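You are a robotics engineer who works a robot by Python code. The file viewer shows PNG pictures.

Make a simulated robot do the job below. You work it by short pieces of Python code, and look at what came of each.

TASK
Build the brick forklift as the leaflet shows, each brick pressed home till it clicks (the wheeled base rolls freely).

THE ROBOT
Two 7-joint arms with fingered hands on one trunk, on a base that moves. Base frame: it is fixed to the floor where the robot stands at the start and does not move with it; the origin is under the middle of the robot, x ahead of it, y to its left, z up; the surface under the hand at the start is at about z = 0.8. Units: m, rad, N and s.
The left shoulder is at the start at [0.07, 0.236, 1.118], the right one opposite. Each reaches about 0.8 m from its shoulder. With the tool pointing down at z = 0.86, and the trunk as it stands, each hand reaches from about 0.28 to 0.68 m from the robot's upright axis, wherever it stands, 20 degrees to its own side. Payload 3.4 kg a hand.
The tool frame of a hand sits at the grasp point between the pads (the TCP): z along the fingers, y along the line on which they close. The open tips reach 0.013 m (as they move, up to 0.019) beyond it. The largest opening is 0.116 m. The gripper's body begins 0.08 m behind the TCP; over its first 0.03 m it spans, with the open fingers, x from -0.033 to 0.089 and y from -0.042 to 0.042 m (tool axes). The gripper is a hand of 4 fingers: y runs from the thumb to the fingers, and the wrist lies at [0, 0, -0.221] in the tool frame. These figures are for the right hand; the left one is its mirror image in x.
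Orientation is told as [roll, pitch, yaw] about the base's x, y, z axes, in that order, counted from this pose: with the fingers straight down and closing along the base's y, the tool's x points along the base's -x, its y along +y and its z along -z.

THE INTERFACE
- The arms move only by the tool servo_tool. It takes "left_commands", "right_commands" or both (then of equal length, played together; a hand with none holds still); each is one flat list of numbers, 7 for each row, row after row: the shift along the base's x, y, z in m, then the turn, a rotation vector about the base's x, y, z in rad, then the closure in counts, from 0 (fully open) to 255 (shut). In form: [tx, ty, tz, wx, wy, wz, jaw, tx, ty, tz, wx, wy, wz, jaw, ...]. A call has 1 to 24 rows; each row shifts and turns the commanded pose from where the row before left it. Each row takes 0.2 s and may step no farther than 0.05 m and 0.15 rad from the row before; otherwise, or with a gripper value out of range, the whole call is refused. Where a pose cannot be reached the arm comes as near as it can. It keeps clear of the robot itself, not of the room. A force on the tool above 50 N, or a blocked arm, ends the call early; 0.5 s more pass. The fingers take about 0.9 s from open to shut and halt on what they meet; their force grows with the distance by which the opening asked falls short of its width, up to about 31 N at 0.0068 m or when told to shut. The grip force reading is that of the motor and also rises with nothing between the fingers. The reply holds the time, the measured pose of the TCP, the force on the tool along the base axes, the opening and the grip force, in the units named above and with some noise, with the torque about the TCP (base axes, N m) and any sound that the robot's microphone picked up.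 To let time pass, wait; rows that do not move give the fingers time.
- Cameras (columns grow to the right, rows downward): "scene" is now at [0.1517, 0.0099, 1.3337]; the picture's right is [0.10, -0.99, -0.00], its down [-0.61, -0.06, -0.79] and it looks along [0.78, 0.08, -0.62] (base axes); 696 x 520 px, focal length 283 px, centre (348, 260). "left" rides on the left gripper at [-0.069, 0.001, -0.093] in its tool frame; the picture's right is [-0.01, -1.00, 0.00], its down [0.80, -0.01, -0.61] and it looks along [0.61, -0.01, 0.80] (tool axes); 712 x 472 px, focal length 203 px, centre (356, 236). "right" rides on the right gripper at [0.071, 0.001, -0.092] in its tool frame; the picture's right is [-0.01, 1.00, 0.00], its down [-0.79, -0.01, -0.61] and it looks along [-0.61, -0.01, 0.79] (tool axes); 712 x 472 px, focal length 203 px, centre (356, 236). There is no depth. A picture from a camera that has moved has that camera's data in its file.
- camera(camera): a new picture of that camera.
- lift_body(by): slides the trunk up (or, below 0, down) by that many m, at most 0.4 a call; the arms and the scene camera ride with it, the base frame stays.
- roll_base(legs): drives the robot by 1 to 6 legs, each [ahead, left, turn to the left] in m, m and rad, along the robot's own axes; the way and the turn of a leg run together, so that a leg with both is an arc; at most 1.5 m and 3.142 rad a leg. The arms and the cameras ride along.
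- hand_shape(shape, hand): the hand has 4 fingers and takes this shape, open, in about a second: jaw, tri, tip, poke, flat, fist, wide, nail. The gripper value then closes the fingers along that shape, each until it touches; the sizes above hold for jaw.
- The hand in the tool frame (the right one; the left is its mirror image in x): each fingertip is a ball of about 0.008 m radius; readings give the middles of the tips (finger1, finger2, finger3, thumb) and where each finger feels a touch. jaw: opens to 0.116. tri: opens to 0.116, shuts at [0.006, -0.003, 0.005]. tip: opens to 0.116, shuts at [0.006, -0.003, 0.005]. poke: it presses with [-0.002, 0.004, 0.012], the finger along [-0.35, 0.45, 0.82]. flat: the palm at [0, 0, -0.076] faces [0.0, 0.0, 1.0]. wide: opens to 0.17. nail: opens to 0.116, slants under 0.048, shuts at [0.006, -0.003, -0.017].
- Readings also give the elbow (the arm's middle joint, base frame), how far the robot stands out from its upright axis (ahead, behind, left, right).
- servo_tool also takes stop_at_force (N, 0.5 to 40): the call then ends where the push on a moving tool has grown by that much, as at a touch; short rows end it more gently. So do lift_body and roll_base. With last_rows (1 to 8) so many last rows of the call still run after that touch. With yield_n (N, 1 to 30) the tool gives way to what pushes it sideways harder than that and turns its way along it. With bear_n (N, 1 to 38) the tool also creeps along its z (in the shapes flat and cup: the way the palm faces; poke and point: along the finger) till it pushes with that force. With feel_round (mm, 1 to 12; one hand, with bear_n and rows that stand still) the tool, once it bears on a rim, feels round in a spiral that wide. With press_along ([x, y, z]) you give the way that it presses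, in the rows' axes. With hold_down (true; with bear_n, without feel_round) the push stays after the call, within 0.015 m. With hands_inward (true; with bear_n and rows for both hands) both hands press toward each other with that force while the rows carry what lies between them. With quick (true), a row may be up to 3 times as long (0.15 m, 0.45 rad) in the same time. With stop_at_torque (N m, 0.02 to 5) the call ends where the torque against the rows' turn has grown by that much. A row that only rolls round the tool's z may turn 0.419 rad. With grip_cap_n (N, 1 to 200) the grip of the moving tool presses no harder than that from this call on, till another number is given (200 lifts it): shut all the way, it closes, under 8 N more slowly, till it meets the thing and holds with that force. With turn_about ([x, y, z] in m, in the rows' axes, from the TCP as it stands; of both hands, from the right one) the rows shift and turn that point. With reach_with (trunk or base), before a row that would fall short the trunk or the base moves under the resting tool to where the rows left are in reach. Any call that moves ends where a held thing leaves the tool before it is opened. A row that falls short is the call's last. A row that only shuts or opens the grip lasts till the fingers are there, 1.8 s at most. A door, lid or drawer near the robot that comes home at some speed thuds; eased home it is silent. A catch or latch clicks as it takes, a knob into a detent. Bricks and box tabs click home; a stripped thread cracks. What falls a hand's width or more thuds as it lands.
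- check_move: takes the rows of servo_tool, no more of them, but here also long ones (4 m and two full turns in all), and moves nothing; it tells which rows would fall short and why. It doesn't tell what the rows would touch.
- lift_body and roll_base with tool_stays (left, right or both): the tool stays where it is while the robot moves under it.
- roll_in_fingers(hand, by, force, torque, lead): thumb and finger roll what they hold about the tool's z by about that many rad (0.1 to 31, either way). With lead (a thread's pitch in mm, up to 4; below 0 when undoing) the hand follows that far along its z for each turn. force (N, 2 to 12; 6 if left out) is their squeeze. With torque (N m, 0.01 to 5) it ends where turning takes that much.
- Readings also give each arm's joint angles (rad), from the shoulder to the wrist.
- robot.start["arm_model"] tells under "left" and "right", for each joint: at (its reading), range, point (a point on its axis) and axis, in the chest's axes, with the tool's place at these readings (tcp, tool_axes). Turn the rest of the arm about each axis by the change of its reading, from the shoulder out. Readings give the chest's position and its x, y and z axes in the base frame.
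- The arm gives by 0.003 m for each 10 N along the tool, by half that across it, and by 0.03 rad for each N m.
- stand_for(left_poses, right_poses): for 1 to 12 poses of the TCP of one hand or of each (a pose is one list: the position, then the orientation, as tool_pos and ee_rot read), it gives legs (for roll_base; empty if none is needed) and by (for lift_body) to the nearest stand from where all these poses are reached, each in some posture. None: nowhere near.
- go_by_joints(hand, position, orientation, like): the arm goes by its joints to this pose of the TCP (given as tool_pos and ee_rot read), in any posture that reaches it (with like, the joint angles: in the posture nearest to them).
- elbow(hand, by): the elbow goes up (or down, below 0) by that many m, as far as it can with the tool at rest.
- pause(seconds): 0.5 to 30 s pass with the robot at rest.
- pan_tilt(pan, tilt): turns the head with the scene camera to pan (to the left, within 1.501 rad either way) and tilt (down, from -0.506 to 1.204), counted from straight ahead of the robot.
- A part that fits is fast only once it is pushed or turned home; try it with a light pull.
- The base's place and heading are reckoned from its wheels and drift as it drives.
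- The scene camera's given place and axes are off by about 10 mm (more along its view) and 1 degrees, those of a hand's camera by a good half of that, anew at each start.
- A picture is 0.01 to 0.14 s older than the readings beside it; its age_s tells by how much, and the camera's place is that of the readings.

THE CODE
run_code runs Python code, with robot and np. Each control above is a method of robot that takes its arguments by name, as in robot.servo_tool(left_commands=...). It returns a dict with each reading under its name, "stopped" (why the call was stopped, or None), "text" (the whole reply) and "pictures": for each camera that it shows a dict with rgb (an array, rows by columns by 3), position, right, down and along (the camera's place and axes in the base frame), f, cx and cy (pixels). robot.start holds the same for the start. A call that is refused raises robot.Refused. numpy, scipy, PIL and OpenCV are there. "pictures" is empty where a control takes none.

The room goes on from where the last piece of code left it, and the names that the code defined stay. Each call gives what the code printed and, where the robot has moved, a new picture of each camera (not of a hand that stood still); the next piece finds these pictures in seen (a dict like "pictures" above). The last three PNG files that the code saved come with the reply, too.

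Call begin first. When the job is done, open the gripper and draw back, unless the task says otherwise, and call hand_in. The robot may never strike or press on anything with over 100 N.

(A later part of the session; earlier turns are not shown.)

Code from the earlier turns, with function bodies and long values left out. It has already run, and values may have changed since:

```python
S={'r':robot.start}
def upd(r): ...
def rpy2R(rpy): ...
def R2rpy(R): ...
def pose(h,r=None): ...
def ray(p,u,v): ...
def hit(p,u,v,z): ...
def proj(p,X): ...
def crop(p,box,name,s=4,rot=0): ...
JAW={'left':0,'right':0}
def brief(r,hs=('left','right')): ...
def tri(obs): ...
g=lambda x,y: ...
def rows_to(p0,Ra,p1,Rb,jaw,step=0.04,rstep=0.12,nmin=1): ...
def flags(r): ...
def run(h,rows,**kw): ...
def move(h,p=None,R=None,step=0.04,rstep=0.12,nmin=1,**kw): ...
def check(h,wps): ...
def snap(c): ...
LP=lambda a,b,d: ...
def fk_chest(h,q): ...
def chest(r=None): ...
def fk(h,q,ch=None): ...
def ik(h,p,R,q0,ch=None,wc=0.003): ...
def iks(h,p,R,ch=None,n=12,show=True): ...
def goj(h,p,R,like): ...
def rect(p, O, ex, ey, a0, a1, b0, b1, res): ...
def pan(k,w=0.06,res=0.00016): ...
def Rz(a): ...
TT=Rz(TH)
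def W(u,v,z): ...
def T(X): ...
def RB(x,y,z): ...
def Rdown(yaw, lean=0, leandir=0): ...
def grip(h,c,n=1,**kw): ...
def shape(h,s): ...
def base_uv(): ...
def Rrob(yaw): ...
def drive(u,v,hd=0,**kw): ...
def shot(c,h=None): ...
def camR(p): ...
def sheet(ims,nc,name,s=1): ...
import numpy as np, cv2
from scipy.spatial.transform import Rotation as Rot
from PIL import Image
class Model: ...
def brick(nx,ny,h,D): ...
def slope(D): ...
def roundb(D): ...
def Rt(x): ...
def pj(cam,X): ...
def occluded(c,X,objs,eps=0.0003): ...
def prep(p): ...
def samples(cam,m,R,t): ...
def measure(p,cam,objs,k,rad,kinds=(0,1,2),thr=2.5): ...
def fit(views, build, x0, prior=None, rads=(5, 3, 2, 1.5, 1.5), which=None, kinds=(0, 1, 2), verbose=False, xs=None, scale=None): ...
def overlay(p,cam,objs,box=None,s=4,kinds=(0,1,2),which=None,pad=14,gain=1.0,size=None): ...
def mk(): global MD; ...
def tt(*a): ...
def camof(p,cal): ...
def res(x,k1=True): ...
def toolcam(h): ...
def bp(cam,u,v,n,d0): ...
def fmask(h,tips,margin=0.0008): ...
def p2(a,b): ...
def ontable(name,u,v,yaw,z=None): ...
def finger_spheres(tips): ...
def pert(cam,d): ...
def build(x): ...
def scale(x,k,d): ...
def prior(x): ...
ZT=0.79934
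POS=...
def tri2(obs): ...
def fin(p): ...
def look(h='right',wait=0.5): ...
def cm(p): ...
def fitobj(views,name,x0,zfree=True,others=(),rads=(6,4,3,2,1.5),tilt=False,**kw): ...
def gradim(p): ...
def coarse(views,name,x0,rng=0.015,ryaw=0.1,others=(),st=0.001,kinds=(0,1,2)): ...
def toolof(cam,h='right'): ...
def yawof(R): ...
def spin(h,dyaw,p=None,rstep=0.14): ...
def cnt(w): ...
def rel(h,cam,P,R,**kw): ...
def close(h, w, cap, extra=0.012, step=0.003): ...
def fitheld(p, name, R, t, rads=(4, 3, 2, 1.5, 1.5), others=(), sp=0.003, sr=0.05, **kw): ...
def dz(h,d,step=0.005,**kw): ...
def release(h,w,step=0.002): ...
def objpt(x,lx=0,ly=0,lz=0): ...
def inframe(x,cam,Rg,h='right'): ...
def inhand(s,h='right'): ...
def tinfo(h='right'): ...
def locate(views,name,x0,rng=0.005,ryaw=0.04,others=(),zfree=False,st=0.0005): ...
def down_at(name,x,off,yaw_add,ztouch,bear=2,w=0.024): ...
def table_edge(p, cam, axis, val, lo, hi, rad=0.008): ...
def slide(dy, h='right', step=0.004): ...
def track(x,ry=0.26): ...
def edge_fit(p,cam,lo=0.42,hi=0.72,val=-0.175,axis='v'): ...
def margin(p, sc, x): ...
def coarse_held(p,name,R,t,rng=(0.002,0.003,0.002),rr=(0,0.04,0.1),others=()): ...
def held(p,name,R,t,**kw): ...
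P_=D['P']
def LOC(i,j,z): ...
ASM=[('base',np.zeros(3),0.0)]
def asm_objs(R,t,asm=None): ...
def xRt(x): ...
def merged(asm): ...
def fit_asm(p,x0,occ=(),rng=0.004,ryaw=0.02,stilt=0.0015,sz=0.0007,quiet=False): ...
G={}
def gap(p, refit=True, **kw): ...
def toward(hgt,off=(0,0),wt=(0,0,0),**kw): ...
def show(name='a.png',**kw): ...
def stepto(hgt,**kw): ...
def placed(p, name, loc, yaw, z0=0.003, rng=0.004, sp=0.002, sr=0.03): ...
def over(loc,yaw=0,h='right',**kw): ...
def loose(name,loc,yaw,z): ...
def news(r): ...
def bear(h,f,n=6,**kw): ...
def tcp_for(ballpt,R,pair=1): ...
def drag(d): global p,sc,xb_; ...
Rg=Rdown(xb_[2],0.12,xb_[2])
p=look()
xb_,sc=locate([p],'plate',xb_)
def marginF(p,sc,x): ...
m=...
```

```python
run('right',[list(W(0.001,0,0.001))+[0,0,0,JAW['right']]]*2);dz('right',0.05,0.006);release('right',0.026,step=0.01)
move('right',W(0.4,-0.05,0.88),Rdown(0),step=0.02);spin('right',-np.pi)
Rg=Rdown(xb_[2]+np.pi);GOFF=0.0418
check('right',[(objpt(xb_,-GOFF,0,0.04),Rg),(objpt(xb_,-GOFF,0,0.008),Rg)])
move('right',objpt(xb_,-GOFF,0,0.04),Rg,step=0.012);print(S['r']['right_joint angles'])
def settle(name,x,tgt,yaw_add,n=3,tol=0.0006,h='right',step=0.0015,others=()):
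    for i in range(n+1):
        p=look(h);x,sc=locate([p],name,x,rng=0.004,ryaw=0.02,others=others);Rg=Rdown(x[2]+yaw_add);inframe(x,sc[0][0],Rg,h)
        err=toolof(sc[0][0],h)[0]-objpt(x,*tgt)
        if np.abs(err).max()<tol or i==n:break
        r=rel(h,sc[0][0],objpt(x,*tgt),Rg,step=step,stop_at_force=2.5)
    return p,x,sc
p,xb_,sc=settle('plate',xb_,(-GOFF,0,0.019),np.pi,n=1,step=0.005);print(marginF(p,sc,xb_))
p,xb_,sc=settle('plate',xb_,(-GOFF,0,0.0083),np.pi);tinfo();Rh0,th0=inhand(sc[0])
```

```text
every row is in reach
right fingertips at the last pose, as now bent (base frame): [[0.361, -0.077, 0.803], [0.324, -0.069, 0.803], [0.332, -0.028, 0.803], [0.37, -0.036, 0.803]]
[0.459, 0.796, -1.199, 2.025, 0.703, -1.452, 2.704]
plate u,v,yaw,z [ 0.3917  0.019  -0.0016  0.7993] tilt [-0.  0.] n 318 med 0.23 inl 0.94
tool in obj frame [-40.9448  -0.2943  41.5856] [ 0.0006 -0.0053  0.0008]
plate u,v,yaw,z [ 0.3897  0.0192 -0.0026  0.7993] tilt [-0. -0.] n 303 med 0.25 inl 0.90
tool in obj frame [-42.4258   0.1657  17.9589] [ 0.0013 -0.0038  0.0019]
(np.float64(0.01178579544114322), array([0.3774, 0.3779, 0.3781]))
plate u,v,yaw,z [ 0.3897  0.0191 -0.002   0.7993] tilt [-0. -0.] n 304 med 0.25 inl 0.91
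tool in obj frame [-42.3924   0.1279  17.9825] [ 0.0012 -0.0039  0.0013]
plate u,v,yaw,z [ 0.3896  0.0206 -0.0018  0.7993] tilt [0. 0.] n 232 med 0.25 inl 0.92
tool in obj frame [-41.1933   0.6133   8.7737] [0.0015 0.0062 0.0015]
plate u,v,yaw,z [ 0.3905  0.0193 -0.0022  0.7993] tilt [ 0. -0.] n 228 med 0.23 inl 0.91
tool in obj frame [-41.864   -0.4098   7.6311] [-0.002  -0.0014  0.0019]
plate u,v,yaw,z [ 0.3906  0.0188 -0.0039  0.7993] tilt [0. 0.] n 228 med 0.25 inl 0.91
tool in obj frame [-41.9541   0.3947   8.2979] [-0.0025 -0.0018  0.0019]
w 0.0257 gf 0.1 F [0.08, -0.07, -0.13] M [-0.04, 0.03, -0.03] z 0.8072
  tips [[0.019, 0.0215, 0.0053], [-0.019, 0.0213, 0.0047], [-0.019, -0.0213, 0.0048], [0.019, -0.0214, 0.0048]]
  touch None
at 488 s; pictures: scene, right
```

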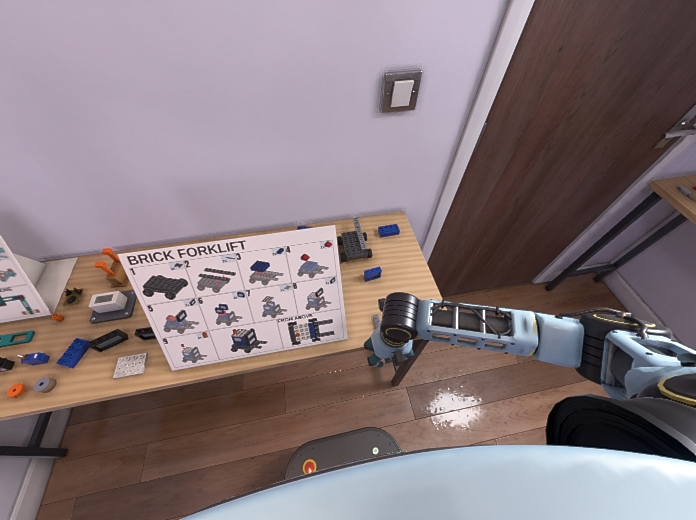

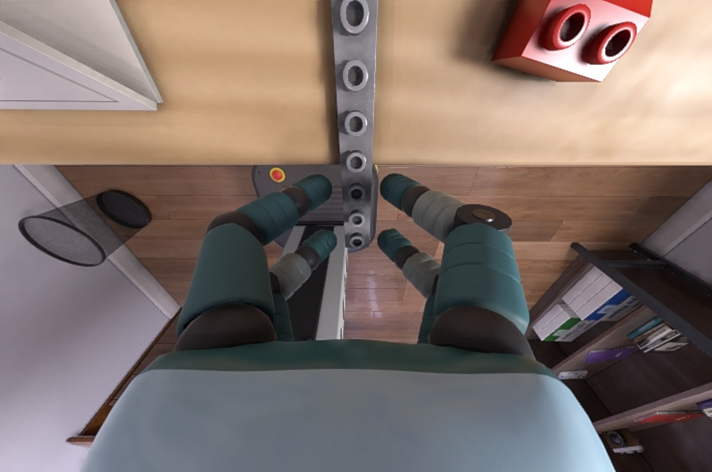

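```python
p,xb_,sc=settle('plate',xb_,(-0.0411,0,0.0083),np.pi,tol=0.0005);Rh0,th0=inhand(sc[0])
e=(TT@Rz(xb_[2])).T@(toolof(sc[0][0])[0]-objpt(xb_))
if abs(e[0]+0.0411)<0.001 and abs(e[1])<0.001 and 0.007<e[2]<0.0093:
    JAW['right']=255
    r=run('right',[[0,0,0,0,0,0,255]]*4,grip_cap_n=3);tinfo()
    p=look();Rh,th,s1=held(p,'plate',Rh0,th0)
    r=dz('right',0.009,0.003);tinfo()
    if not r['stopped']:
        run('right',[list(W(0.009,0,0.003))+[0,0,0,255]]*7);tinfo()
        p=look();Rh,th,s1=held(p,'plate',Rh,th)
```

```text
plate u,v,yaw,z [ 0.3905  0.0188 -0.004   0.7993] tilt [0. 0.] n 228 med 0.24 inl 0.90
tool in obj frame [-41.7382   0.3705   8.3172] [-0.0026 -0.0019  0.002 ]
plate u,v,yaw,z [ 0.3905  0.0195 -0.0028  0.7993] tilt [ 0. -0.] n 225 med 0.28 inl 0.84
tool in obj frame [-41.506    0.2009   8.2909] [-0.0026 -0.0028  0.0017]
w 0.013 gf 3.0 F [-0.13, -0.16, -0.13] M [0.01, 0.0, 0.0] z 0.8075
  tips [[0.0195, 0.0138, 0.0039], [-0.0187, 0.0145, 0.0056], [-0.0191, -0.0136, 0.0036], [0.019, -0.0137, 0.0045]]
  touch [[0.0185, 0.0089, 0.0039], [-0.0191, 0.008, 0.0046], [-0.0188, -0.0087, 0.0043], [0.0178, -0.0088, 0.0043]]
held plate t [41.3881  0.208   8.581 ] rot vs guess [0.0032 0.009  0.0004] sd [ 0.0926  0.1465  0.2699 19.009   7.5725  1.7371] n 186 med 0.23 inl 0.92
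   rot in hand vs ref [0.0032 0.009  0.0004]
w 0.013 gf 3.6 F [0.2, 0.5, -0.4] M [0.0, 0.0, -0.02] z 0.8169
  tips [[0.0195, 0.0138, 0.0039], [-0.0187, 0.0145, 0.0056], [-0.0191, -0.0136, 0.0036], [0.019, -0.0137, 0.0045]]
  touch [[0.0191, 0.0077, 0.0033], [-0.0191, 0.0081, 0.0049], [-0.0189, -0.0083, 0.0036], [0.0177, -0.0084, 0.0035]]
w 0.013 gf 2.7 F [0.5, -0.1, -0.5] M [0.04, 0.02, -0.02] z 0.8365
  tips [[0.0195, 0.0138, 0.0039], [-0.0187, 0.0145, 0.0056], [-0.0191, -0.0136, 0.0036], [0.019, -0.0137, 0.0045]]
  touch [[0.019, 0.0088, 0.0043], [-0.0188, 0.0076, 0.005], [-0.0193, -0.0085, 0.0042], [0.0185, -0.0081, 0.0039]]
held plate t [41.3663 -0.314   8.5451] rot vs guess [0.0545 0.0183 0.0019] sd [ 0.0955  0.0892  0.2716 12.4371  7.821   1.5326] n 240 med 0.25 inl 0.88
   rot in hand vs ref [ 0.0545 -0.0017  0.0014]
at 494 s; pictures: scene, right
```

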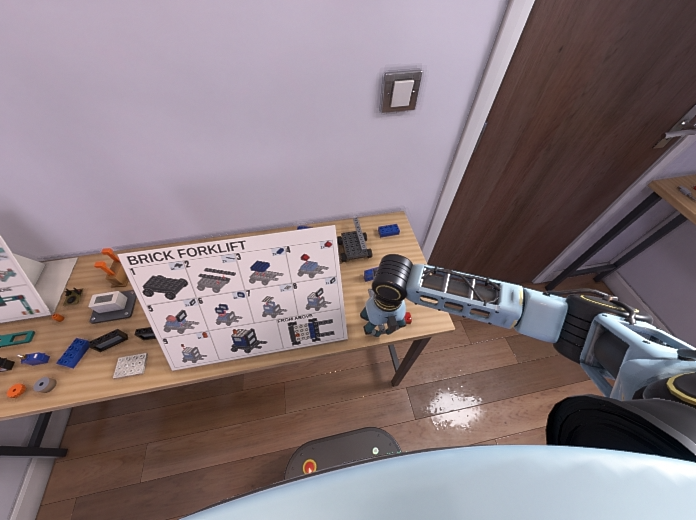

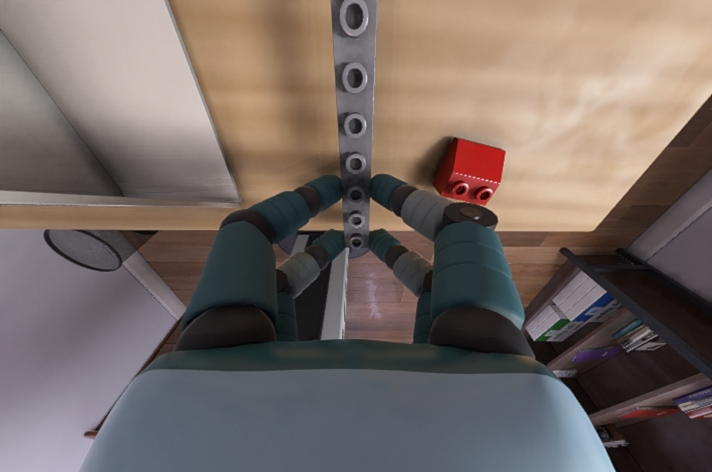

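```python
dz('right',0.05,0.008);move('right',W(0.5,-0.045,0.89),step=0.015);spin('right',np.pi,rstep=0.1)
drive(0.175,0.19)
Rref=Rot.from_rotvec([0,0.009,0.001]).as_matrix()@Rh0
G.update(name='plate',Rh=Rref,th=th,Rh0=Rref,th0=th,loc=LOC(4.5,3,0),yaw=np.pi,h='right')
move('right',W(0.68,0.03,0.89),Rdown(0),step=0.015)
gap(look(),rng=0.008,ryaw=0.04)
toward(0.025,step=0.01);gap(look())
toward(0.012,step=0.005,stop_at_force=3);gap(look())
for i in range(3):
    toward(0.007,step=0.002,stop_at_force=3);e,w=gap(look())
    if np.abs(e[:2]).max()<0.0005 and abs(w[2])<0.006:break
tinfo();show()
```

```text
drive [0.1769 0.1888 0.001 ] None []
held plate t [41.4511  0.5248  8.7858] rot vs guess [-0.0005 -0.0024  0.0068] sd [0.0881 0.0844 0.2518 8.9797 5.7872 1.7788] n 182 med 0.24 inl 0.92
asm [ 0.6857  0.0265 -0.009   0.8216 -0.     -0.0001] n 290 med 0.24 inl 0.81
  GAP mm [-79.19 -19.4   50.52] rot [-0.0011  0.009  -0.0024]
held plate t [41.4336  0.357   8.7084] rot vs guess [-0.0009 -0.0021  0.0025] sd [0.0855 0.079  0.2467 8.8775 5.7786 1.6203] n 187 med 0.21 inl 0.95
asm [ 0.6852  0.0261 -0.0084  0.8214  0.     -0.0001] n 315 med 0.23 inl 0.87
  GAP mm [-0.07 -0.39 24.49] rot [-0.0047 -0.0016  0.0103]
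held plate t [41.4336  0.3582  8.743 ] rot vs guess [-0.0011 -0.0018  0.0024] sd [0.0859 0.0796 0.2484 8.8907 5.8149 1.6195] n 188 med 0.23 inl 0.95
asm [ 0.6846  0.0269 -0.0091  0.8213  0.     -0.0001] n 301 med 0.26 inl 0.88
  GAP mm [-1.04 -0.06 11.67] rot [ 0.0048 -0.0028  0.0028]
held plate t [41.4314  0.3508  8.7621] rot vs guess [-0.0008 -0.0021  0.0023] sd [0.0858 0.0799 0.2478 8.896  5.8058 1.6402] n 188 med 0.22 inl 0.94
asm [ 0.6847  0.0271 -0.0096  0.8212  0.      0.    ] n 298 med 0.23 inl 0.88
  GAP mm [0.2  0.31 6.55] rot [ 0.0015 -0.0022 -0.0053]
w 0.0129 gf 3.3 F [0.15, 0.12, -0.53] M [-0.02, -0.02, 0.01] z 0.8463
  tips [[0.0197, 0.0139, 0.005], [-0.0187, 0.0145, 0.0056], [-0.0191, -0.0136, 0.0036], [0.019, -0.0137, 0.0045]]
  touch [[0.0188, 0.008, 0.0055], [-0.0194, 0.0081, 0.0051], [-0.019, -0.0078, 0.0043], [0.0178, -0.0074, 0.0038]]
at 516 s; pictures: scene, right, left, a.png
```

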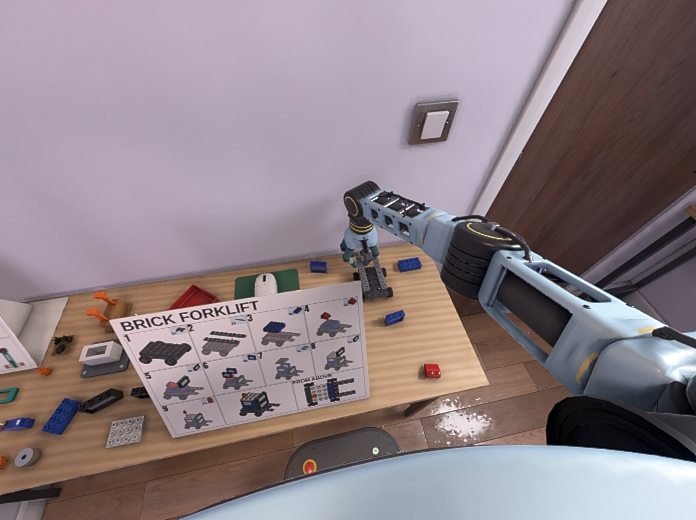

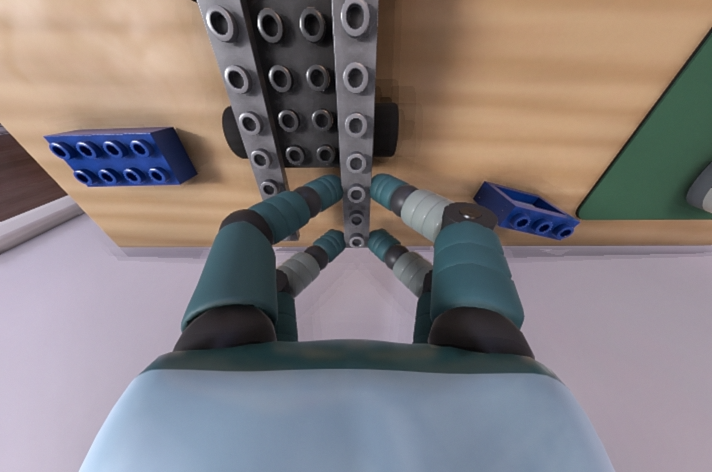

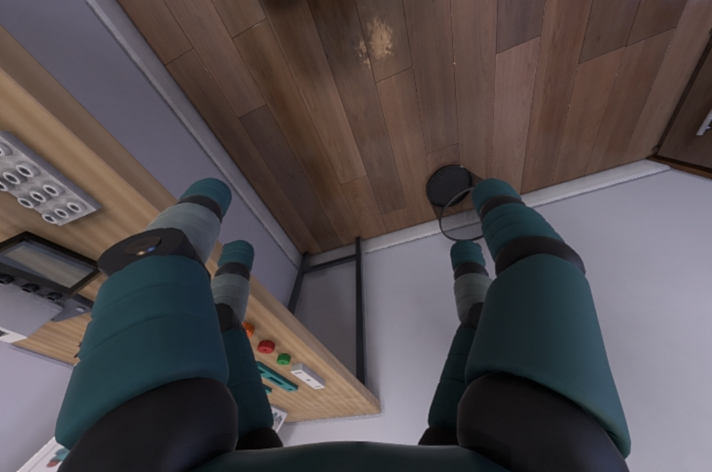

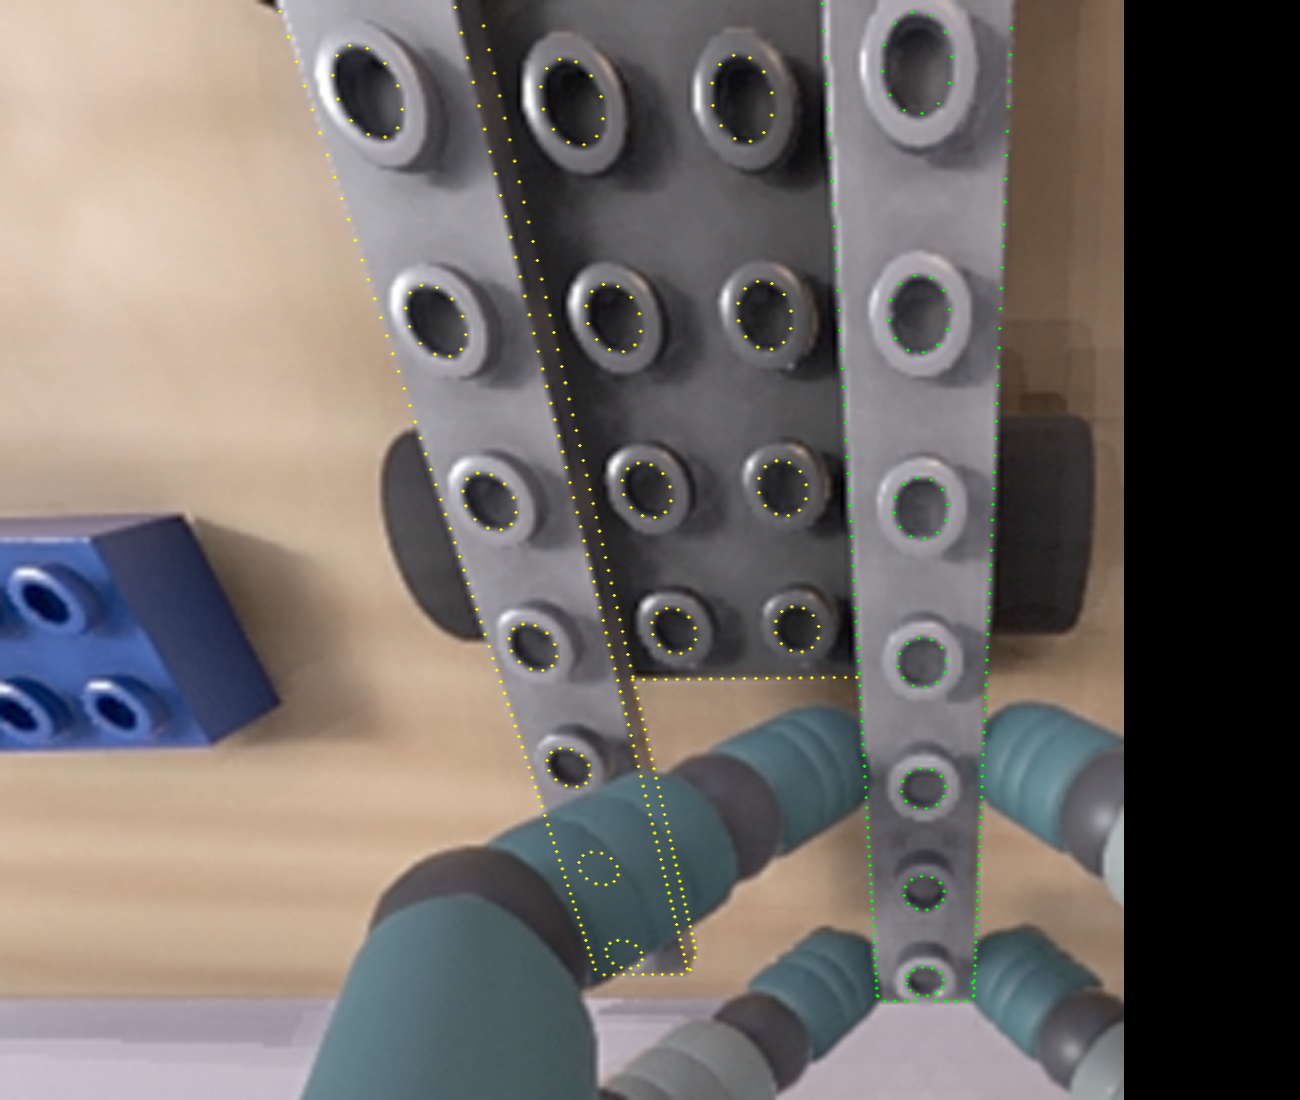

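```python
stepto(0.005);e,w=stepto(0.0036)
if np.abs(e[:2]).max()>0.0005 or abs(w[2])>0.007: e,w=stepto(0.0036)
e,w=stepto(0.0026);tinfo()
if np.abs(e[:2]).max()<0.0007 and abs(w[2])<0.012:
    JAW['right']=cnt(0.012)
    release('right',0.024,step=0.0015);dz('right',0.025,0.004)
    R,t=xRt(G['x']);move('right',t+R@(LOC(3.0,3,0.05)),Rdown(G['x'][2]),step=0.015)
    placed(look(),'plate',G['loc'],np.pi)
show()
```

```text
held plate t [41.437   0.3685  8.804 ] rot vs guess [-0.0012  0.0007  0.0002] sd [0.0862 0.0797 0.248  8.9008 5.9323 1.6295] n 190 med 0.22 inl 0.93
asm [ 0.6843  0.0261 -0.0111  0.8212  0.0001  0.0001] n 331 med 0.22 inl 0.86
  GAP mm [-0.7  -0.59  4.96] rot [-0.0035  0.0032 -0.0001]
  F [0.26, -0.23, -0.27] M [0.0, -0.01, -0.01]
held plate t [41.4359  0.3697  8.8083] rot vs guess [-0.0012  0.0005  0.0001] sd [0.0864 0.0798 0.2488 8.9008 5.9195 1.6403] n 190 med 0.23 inl 0.93
asm [ 0.6854  0.0252 -0.0096  0.822  -0.0001 -0.0002] n 291 med 0.24 inl 0.83
  GAP mm [-0.73  0.03  4.96] rot [ 0.0039  0.0024 -0.0014]
  F [-0.06, 0.01, -0.06] M [0.0, -0.02, -0.02]
held plate t [41.4134  0.4786  8.5836] rot vs guess [-0.0009  0.0006  0.0018] sd [0.0888 0.0798 0.2517 8.9112 5.6877 1.6605] n 188 med 0.23 inl 0.94
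asm [ 0.6868  0.0276 -0.0099  0.8212  0.0001 -0.    ] n 287 med 0.23 inl 0.87
  GAP mm [ 0.   -0.06  3.71] rot [ 0.0046 -0.0036 -0.0016]
  F [-0.14, 0.18, -0.07] M [-0.02, 0.01, 0.0]
held plate t [41.4643  0.4405  8.4262] rot vs guess [-0.0007  0.0038 -0.0006] sd [0.0924 0.0801 0.2613 8.8965 6.0488 1.6535] n 187 med 0.22 inl 0.90
asm [ 0.6851  0.0263 -0.013   0.8215  0.     -0.0001] n 290 med 0.24 inl 0.85
  GAP mm [-0.06  0.16  3.35] rot [-0.0055  0.0022  0.0015]
  F [0.19, -0.01, 0.59] M [-0.04, 0.01, 0.01]
w 0.0129 gf 3.0 F [0.19, -0.01, 0.59] M [-0.04, 0.01, 0.01] z 0.8435
  tips [[0.0197, 0.0139, 0.005], [-0.0187, 0.0145, 0.0056], [-0.0191, -0.0136, 0.0036], [0.019, -0.0137, 0.0045]]
  touch [[0.0192, 0.0083, 0.0051], [-0.0188, 0.0082, 0.0049], [-0.019, -0.0077, 0.0047], [0.0183, -0.0076, 0.0038]]
asm [ 0.6849  0.0263 -0.0101  0.8207] PART mm [-0.29  0.48  3.75] rot [0.0138 0.0149 0.0009] sd [ 0.36  0.17  0.62 15.64  7.93  2.5 ] n 724 med 0.20 inl 0.88
at 529 s; pictures: scene, right, a.png
```

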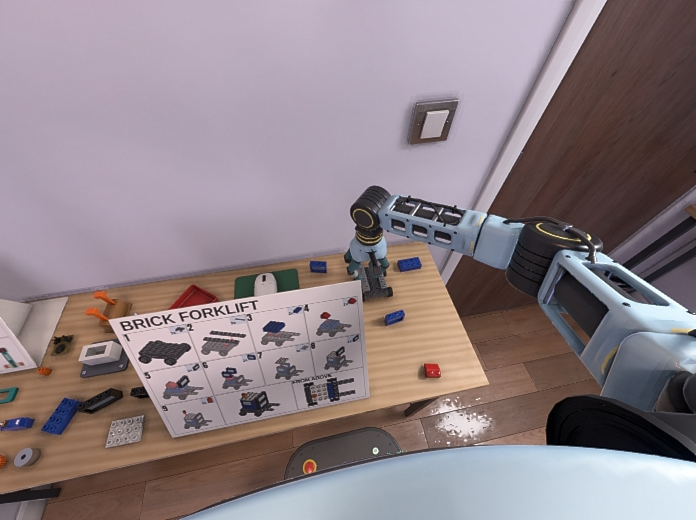

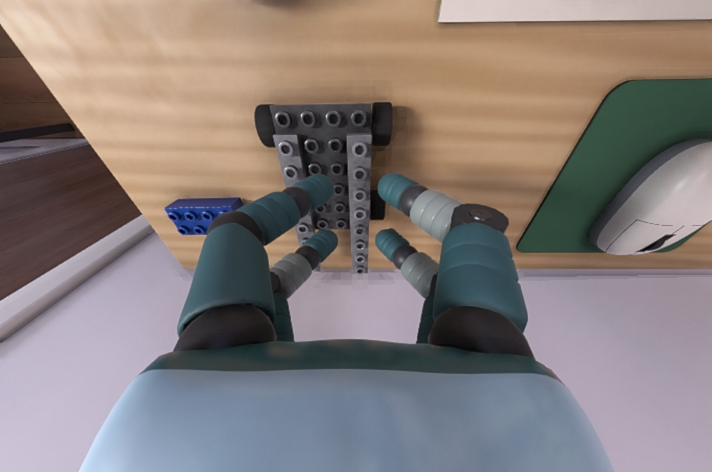

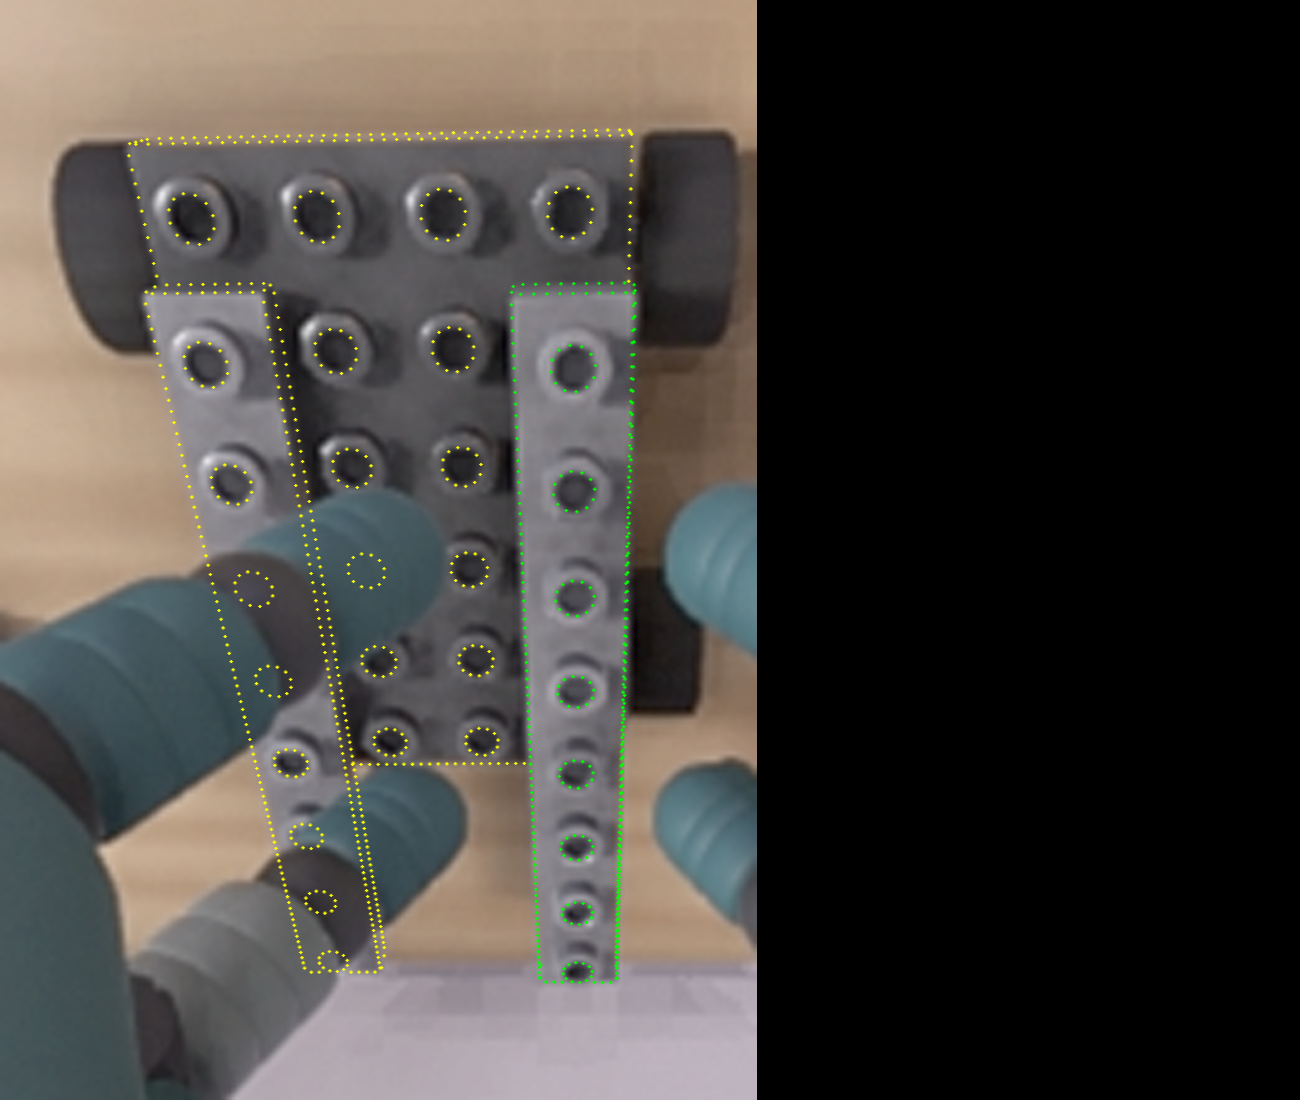

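```python
def press(h,fs=(5,10,14,18,22,26),**kw):
    for f in fs:
        r=bear(h,f,**kw)
        if r.get('heard') or r['stopped']: break
    return r
grip('right',255,5,grip_cap_n=10)
oc=loose('plate',G['loc'],np.pi,0.0035)
over(LOC(3,3,0.033),occ=oc,step=0.005);over(LOC(3,3,0.0295),occ=oc,step=0.002);over(LOC(3,3,0.029),occ=oc,step=0.002)
r=dz('right',-0.006,0.0007,stop_at_force=2.5)
r=press('right')
placed(look(),'plate',G['loc'],np.pi,z0=0.001)
if r.get('heard'):
    dz('right',0.006,0.001);dz('right',0.04,0.01);release('right',0.08,step=0.02)
    placed(look(),'plate',G['loc'],np.pi,z0=0.0)
show()
```

```text
tool in model [-1.81 -1.47 18.05] asm [ 0.6848  0.0263 -0.01    0.8207] inl 0.75
tool in model [0.16 0.84 3.39] asm [ 0.6859  0.0258 -0.0135  0.8216] inl 0.73
tool in model [-0.14 -0.38 -0.48] asm [ 0.6851  0.027  -0.0117  0.8205] inl 0.78
  ! stopped in row 6 (right hand): the force on the tool changed by as much as was asked; the commanded pose now lies on the row's line, as far along as the tool got []
bear 5 T [0.6964 0.0509 0.8577] F [0.26, 0.65, 3.69] [-0.2, 1.7, 4.9] M [0.04, -0.04, -0.01] w 0.0 {}
bear 10 T [0.6964 0.0517 0.8564] F [0.54, 1.48, 7.78] [0.4, 2.2, 10.2] M [0.05, -0.11, 0.04] w 0.0 {}
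bear 14 T [0.6963 0.0519 0.8562] F [0.11, 1.29, 13.15] [0.5, 1.5, 14.4] M [0.02, -0.16, 0.06] w 0.0 {}
bear 18 T [0.6956 0.0519 0.8555] F [0.59, 1.31, 15.84] [0.3, 0.9, 16.6] M [0.01, -0.19, 0.09] w 0.0 {}
bear 22 T [0.6958 0.0512 0.8541] F [0.05, -0.15, 20.03] [0.0, -1.0, 21.3] M [0.0, -0.11, 0.06] w 0.0 {'heard': 'click'}
asm [ 0.686   0.0256 -0.012   0.8215] PART mm [0.1  0.38 0.03] rot [ 0.0189 -0.0024  0.0003] sd [ 0.35  0.22  0.58 17.76  7.55  2.89] n 491 med 0.21 inl 0.86
asm [ 0.6863  0.0262 -0.013   0.8214] PART mm [-0.25  0.29  0.34] rot [ 0.0233  0.0008 -0.0015] sd [ 0.35  0.14  0.65 16.05  8.48  2.12] n 986 med 0.20 inl 0.88
at 551 s; pictures: scene, right, a.png
```

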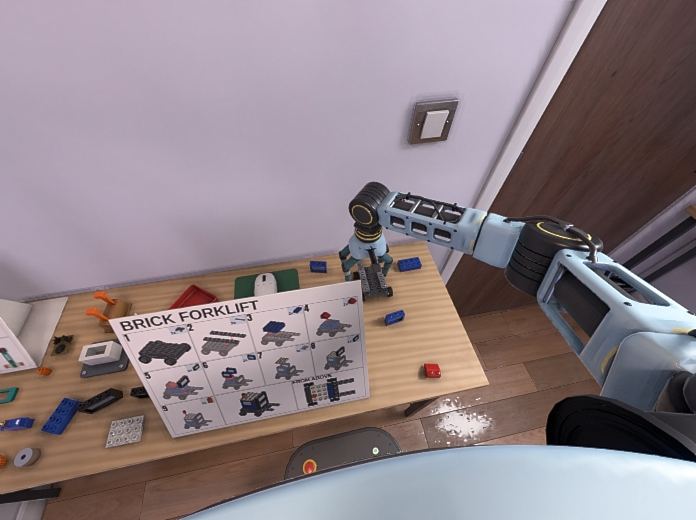

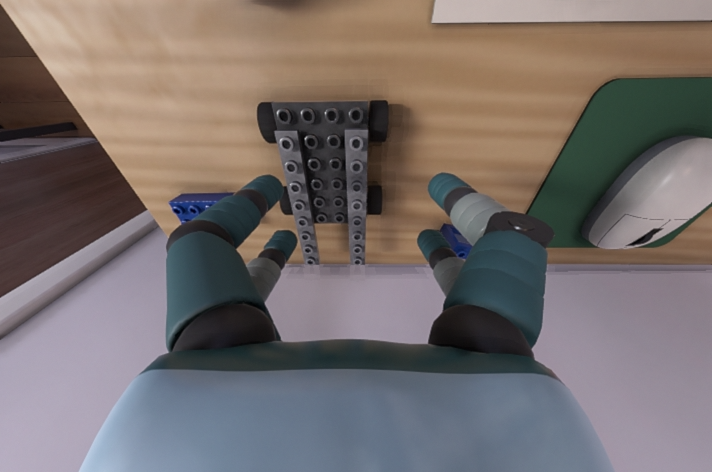

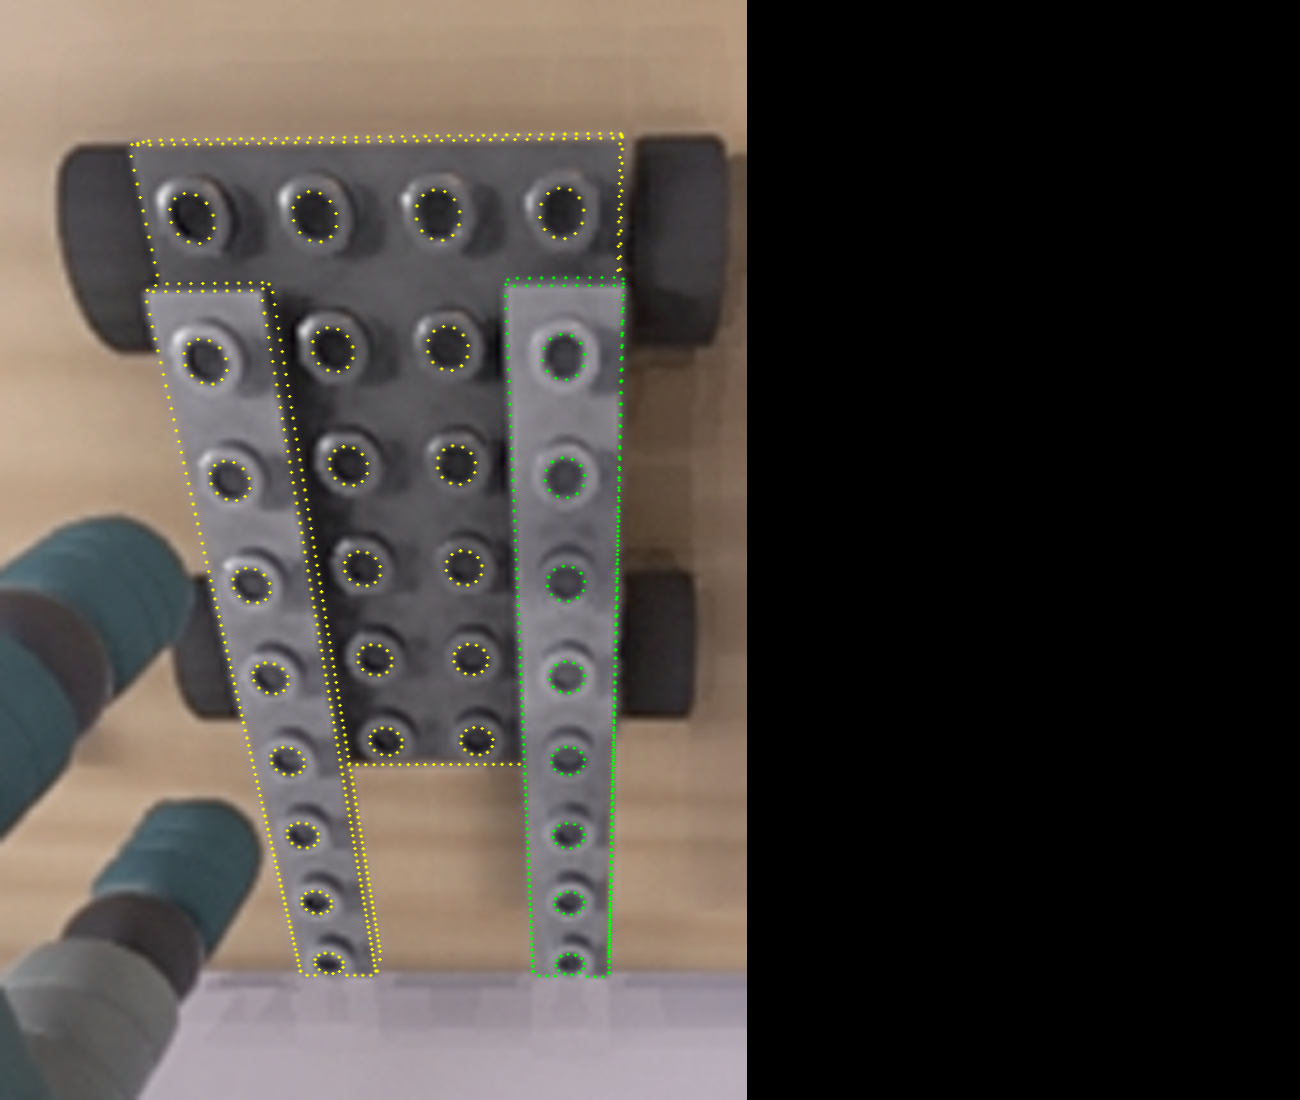

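```python
ASM[1]=('plate',LOC(4.5,0,0),0.0);ASM.append(('plate',LOC(4.5,3,0),0.0));MD['asm']=merged(ASM)
xk=np.r_[POS['b24a'][:3],ZT]
release('right',0.076,step=0.02)
move('right',objpt(xk,0,0,0.06),Rdown(xk[2]-np.pi/2),step=0.02)
p=look();xk,sc=locate([p],'b24',xk,rng=0.006)
p,xk,sc=settle('b24',xk,(0,0,0.034),-np.pi/2,n=1,step=0.008)
p,xk,sc=settle('b24',xk,(0,0,0.0175),-np.pi/2,n=2,step=0.004,tol=0.0008);Rh0,th0=inhand(sc[0]);tinfo()
JAW['right']=255
r=run('right',[[0,0,0,0,0,0,255]]*4,grip_cap_n=6);tinfo()
r=dz('right',0.02,0.005);tinfo()
p=look();Rh,th,s1=held(p,'b24',Rh0,th0);print(th0)
Image.fromarray(overlay(p,*s1,size=(1200,900),pad=40,gain=1.3)).save('a.png')
```

```text
b24 u,v,yaw,z [ 0.7304 -0.0989  1.5749  0.7993] tilt [ 0. -0.] n 278 med 0.20 inl 0.92
b24 u,v,yaw,z [ 0.7304 -0.0989  1.5743  0.7993] tilt [ 0. -0.] n 278 med 0.23 inl 0.91
tool in obj frame [ 1.9493  2.9497 61.5425] [-0.002   0.0035  0.0029]
b24 u,v,yaw,z [ 0.7308 -0.0989  1.576   0.7993] tilt [ 0. -0.] n 275 med 0.20 inl 0.96
tool in obj frame [-0.6013  0.9525 33.7141] [ 0.0022 -0.0055 -0.0003]
b24 u,v,yaw,z [ 0.7308 -0.0988  1.5744  0.7993] tilt [-0. -0.] n 274 med 0.19 inl 0.95
tool in obj frame [-0.6361  1.019  33.7012] [ 0.0022 -0.0055  0.0014]
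b24 u,v,yaw,z [ 0.7285 -0.099   1.5772  0.7993] tilt [-0. -0.] n 273 med 0.32 inl 0.81
tool in obj frame [-0.273   0.1886 16.5339] [-0.0029 -0.0013 -0.0076]
b24 u,v,yaw,z [ 0.7316 -0.099   1.5786  0.7993] tilt [ 0.     -0.0001] n 268 med 0.28 inl 0.94
tool in obj frame [ 0.7493  0.4633 17.719 ] [-0.0044 -0.0009 -0.0007]
w 0.0773 gf 0.1 F [-0.62, -0.24, 0.02] M [0.01, 0.01, 0.0] z 0.8166
  tips [[0.0192, 0.0452, 0.0049], [-0.0185, 0.045, 0.0054], [-0.0191, -0.0442, 0.0045], [0.0179, -0.0459, 0.0047]]
  touch None
w 0.0471 gf 6.1 F [-0.15, -0.1, -0.14] M [0.02, 0.01, 0.01] z 0.8165
  tips [[0.0189, 0.0337, 0.0045], [-0.0195, 0.0232, 0.0032], [-0.0196, -0.0292, 0.0043], [0.0185, -0.0327, 0.0043]]
  touch [[0.018, 0.0293, 0.0046], None, [-0.0151, -0.0302, 0.0061], [0.0157, -0.0341, 0.0062]]
w 0.0461 gf 6.0 F [-0.2, -0.1, 0.7] M [0.0, 0.0, 0.0] z 0.8361
  tips [[0.0189, 0.0337, 0.0045], [-0.0194, 0.0207, 0.0037], [-0.0189, -0.0297, 0.0037], [0.0185, -0.0327, 0.0043]]
  touch [[0.0181, 0.0287, 0.0053], None, [-0.0145, -0.0313, 0.0055], [0.0161, -0.0339, 0.0058]]
held b24 t [ 2.0619 -1.4391 16.9487] rot vs guess [-0.0133 -0.0008 -0.0043] sd [ 0.2265  0.2028  0.2982 10.6403  7.5475  6.3781] n 180 med 0.19 inl 0.92
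   rot in hand vs ref [-0.0134 -0.0414 -0.104 ]
[-0.0004 -0.0007  0.0177]
at 564 s; pictures: scene, right, a.png
```

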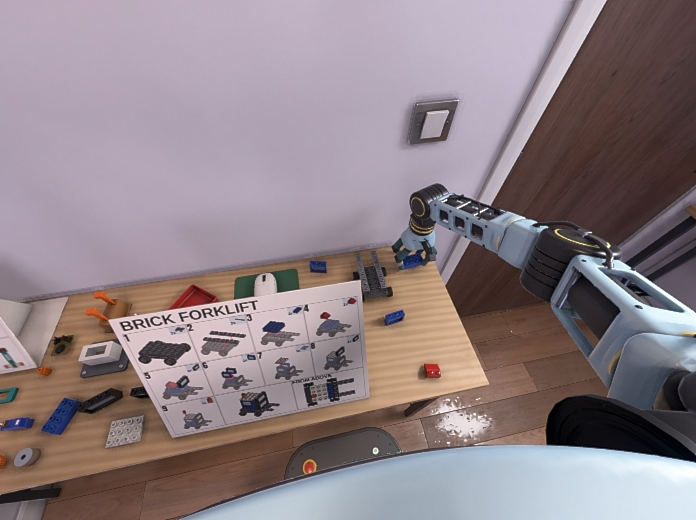

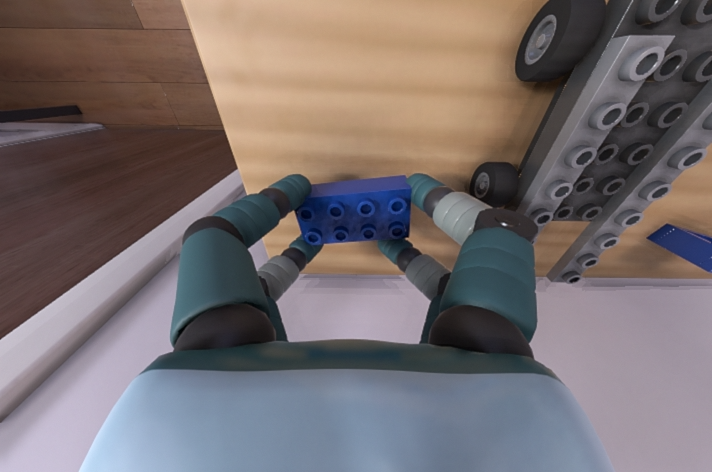

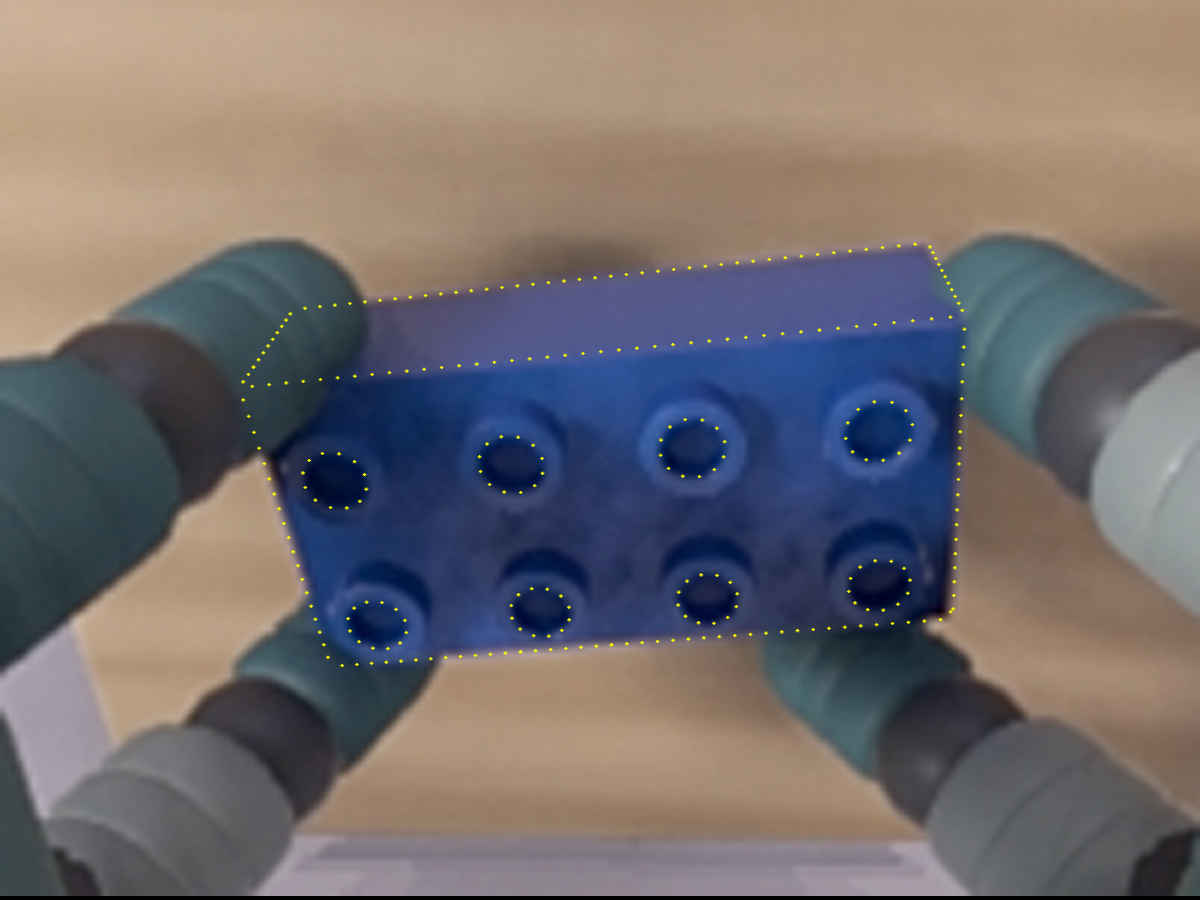

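```python
dz('right',-0.015,0.004);r=dz('right',-0.008,0.0008,stop_at_force=2);tinfo()
JAW['right']=cnt(0.046);release('right',0.078,step=0.003)
p=look();xk,sc=locate([p],'b24',xk,rng=0.006,ryaw=0.16)
dz('right',0.003)
p,xk,sc=settle('b24',xk,(0,0,0.019),-np.pi/2,n=2,step=0.004,tol=0.0007);Rh0,th0=inhand(sc[0]);tinfo()
def squeeze(h,w,cap=20,step=0.002):
    c0=JAW[h];c1=cnt(w);n=max(2,int(np.ceil(abs(c1-c0)/255*0.116/step)));JAW[h]=c1
    r=run(h,[[0,0,0,0,0,0,c] for c in np.linspace(c0,c1,n+1)[1:]]+[[0,0,0,0,0,0,c1]]*3,grip_cap_n=cap);tinfo(h);return r
squeeze('right',0.057)
p=look();Rh,th,s1=held(p,'b24',Rh0,th0);print(th0)
```

```text
! stopped in row 10 (right hand): the force on the tool changed by as much as was asked; the commanded pose now lies on the row's line, as far along as the tool got []
w 0.0461 gf 6.0 F [0.1, -0.4, 1.5] M [-0.02, 0.04, 0.01] z 0.8159
  tips [[0.0189, 0.0337, 0.0045], [-0.0194, 0.0207, 0.0037], [-0.0189, -0.0297, 0.0037], [0.0185, -0.0327, 0.0043]]
  touch [[0.0177, 0.0293, 0.0051], None, [-0.0152, -0.0313, 0.0062], [0.0162, -0.0338, 0.0077]]
b24 u,v,yaw,z [ 0.73   -0.101   1.6095  0.7993] tilt [ 0. -0.] n 197 med 0.29 inl 0.79
b24 u,v,yaw,z [ 0.7315 -0.1012  1.6207  0.7993] tilt [-0. -0.] n 198 med 0.36 inl 0.72
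tool in obj frame [ 1.0533  0.5454 20.5416] [ 0.0011  0.0042 -0.0411]
b24 u,v,yaw,z [ 0.7304 -0.1008  1.6411  0.7993] tilt [-0. -0.] n 199 med 0.31 inl 0.80
tool in obj frame [ 0.2416 -0.1711 17.5152] [-0.0009  0.     -0.0202]
b24 u,v,yaw,z [ 0.7308 -0.1023  1.6779  0.7993] tilt [-0. -0.] n 209 med 0.36 inl 0.73
tool in obj frame [ 0.7831 -0.0519 20.251 ] [ 0.0065 -0.0037 -0.0376]
w 0.0774 gf 5.5 F [-0.12, 0.12, -0.19] M [-0.03, 0.01, 0.01] z 0.8193
  tips [[0.0191, 0.0454, 0.0048], [-0.019, 0.0451, 0.0049], [-0.0183, -0.0461, 0.0045], [0.0191, -0.0472, 0.0045]]
  touch [None, None, [-0.0152, -0.047, 0.0022], [0.0148, -0.0476, 0.0023]]
w 0.0507 gf 1.1 F [0.0, -0.06, 0.01] M [0.04, -0.02, 0.02] z 0.8192
  tips [[0.0192, 0.0331, 0.0047], [-0.0188, 0.0313, 0.0045], [-0.0197, -0.0321, 0.0034], [0.019, -0.0338, 0.0044]]
  touch [[0.0177, 0.0262, 0.0047], None, [-0.0151, -0.0343, 0.0019], [0.0152, -0.0352, 0.0026]]
held b24 t [ 1.2361 -4.7752 17.7561] rot vs guess [-0.0206 -0.045  -0.0272] sd [ 0.235   0.2126  0.2938 10.714   7.1764  6.6273] n 191 med 0.19 inl 0.98
   rot in hand vs ref [-0.0203 -0.025  -0.0274]
[ 0.0001 -0.0009  0.0202]
at 584 s; pictures: scene, right
```

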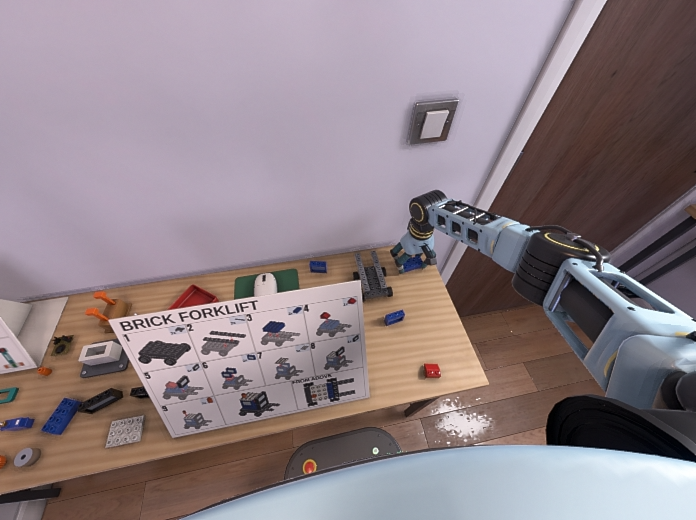

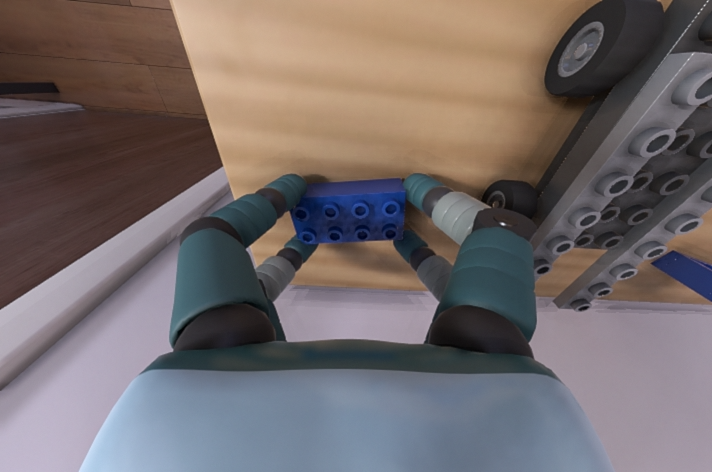

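```python
r=dz('right',0.055,0.008);tinfo()
move('right',W(0.62,-0.09,0.875),Rdown(0),step=0.015);move('right',W(0.505,-0.075,0.85),Rdown(0),step=0.015)
move('right',W(0.505,-0.075,0.826),Rdown(0),step=0.005)
p=look();Rh,th,s1=held(p,'b24',Rh,th,rr=(0.06,0.04,0.06));tinfo();im1=overlay(p,*s1,box=(220,130,470,290),s=5,gain=1.3)
release('right',0.08,step=0.003);tinfo()
p=look();Rh2,th2,s1=held(p,'b24',Rh,th+[0,-0.012,0],rng=(0.002,0.005,0.004),rr=(0.3,0.0,0.08));im2=overlay(p,*s1,box=(220,130,470,290),s=5,gain=1.3)
sheet([im1,im2],1,'a.png')
```

```text
w 0.052 gf 0.5 F [0.0, 0.0, 0.2] M [0.03, 0.01, 0.0] z 0.8744
  tips [[0.0192, 0.0331, 0.0047], [-0.0193, 0.032, 0.0039], [-0.0186, -0.0328, 0.0038], [0.0191, -0.0355, 0.0038]]
  touch [[0.017, 0.0258, 0.0041], None, [-0.0152, -0.0351, 0.0013], [0.0167, -0.0356, 0.0024]]
held b24 t [ 0.7965 -6.4688 18.5004] rot vs guess [ 0.0012 -0.0133 -0.0067] sd [ 0.216   0.1874  0.2686 10.1436  7.3672  6.7271] n 213 med 0.21 inl 0.91
   rot in hand vs ref [0.0212 0.0066 0.0134]
w 0.0548 gf 0.4 F [-0.08, -0.19, -0.26] M [-0.03, 0.01, 0.0] z 0.826
  tips [[0.0192, 0.0354, 0.0048], [-0.0192, 0.0357, 0.0044], [-0.0194, -0.0341, 0.0043], [0.0185, -0.0364, 0.0041]]
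  touch [None, None, [-0.0149, -0.0368, 0.0008], [0.0168, -0.0371, 0.0013]]
w 0.08 gf 0.1 F [-0.01, 0.24, 0.29] M [0.0, 0.03, 0.0] z 0.8262
  tips [[0.0188, 0.0477, 0.0051], [-0.0188, 0.0471, 0.0051], [-0.0186, -0.0494, 0.0049], [0.0186, -0.0486, 0.0051]]
  touch [None, None, [-0.0161, -0.0492, 0.0024], [0.0151, -0.0492, 0.001]]
held b24 t [ -1.0261 -21.0055  22.5919] rot vs guess [0.0671 0.0085 0.0329] sd [ 0.2297  0.1906  0.3001 10.8949  7.653   7.0053] n 219 med 0.23 inl 0.90
   rot in hand vs ref [0.1272 0.0088 0.0527]
at 596 s; pictures: scene, right, a.png
```

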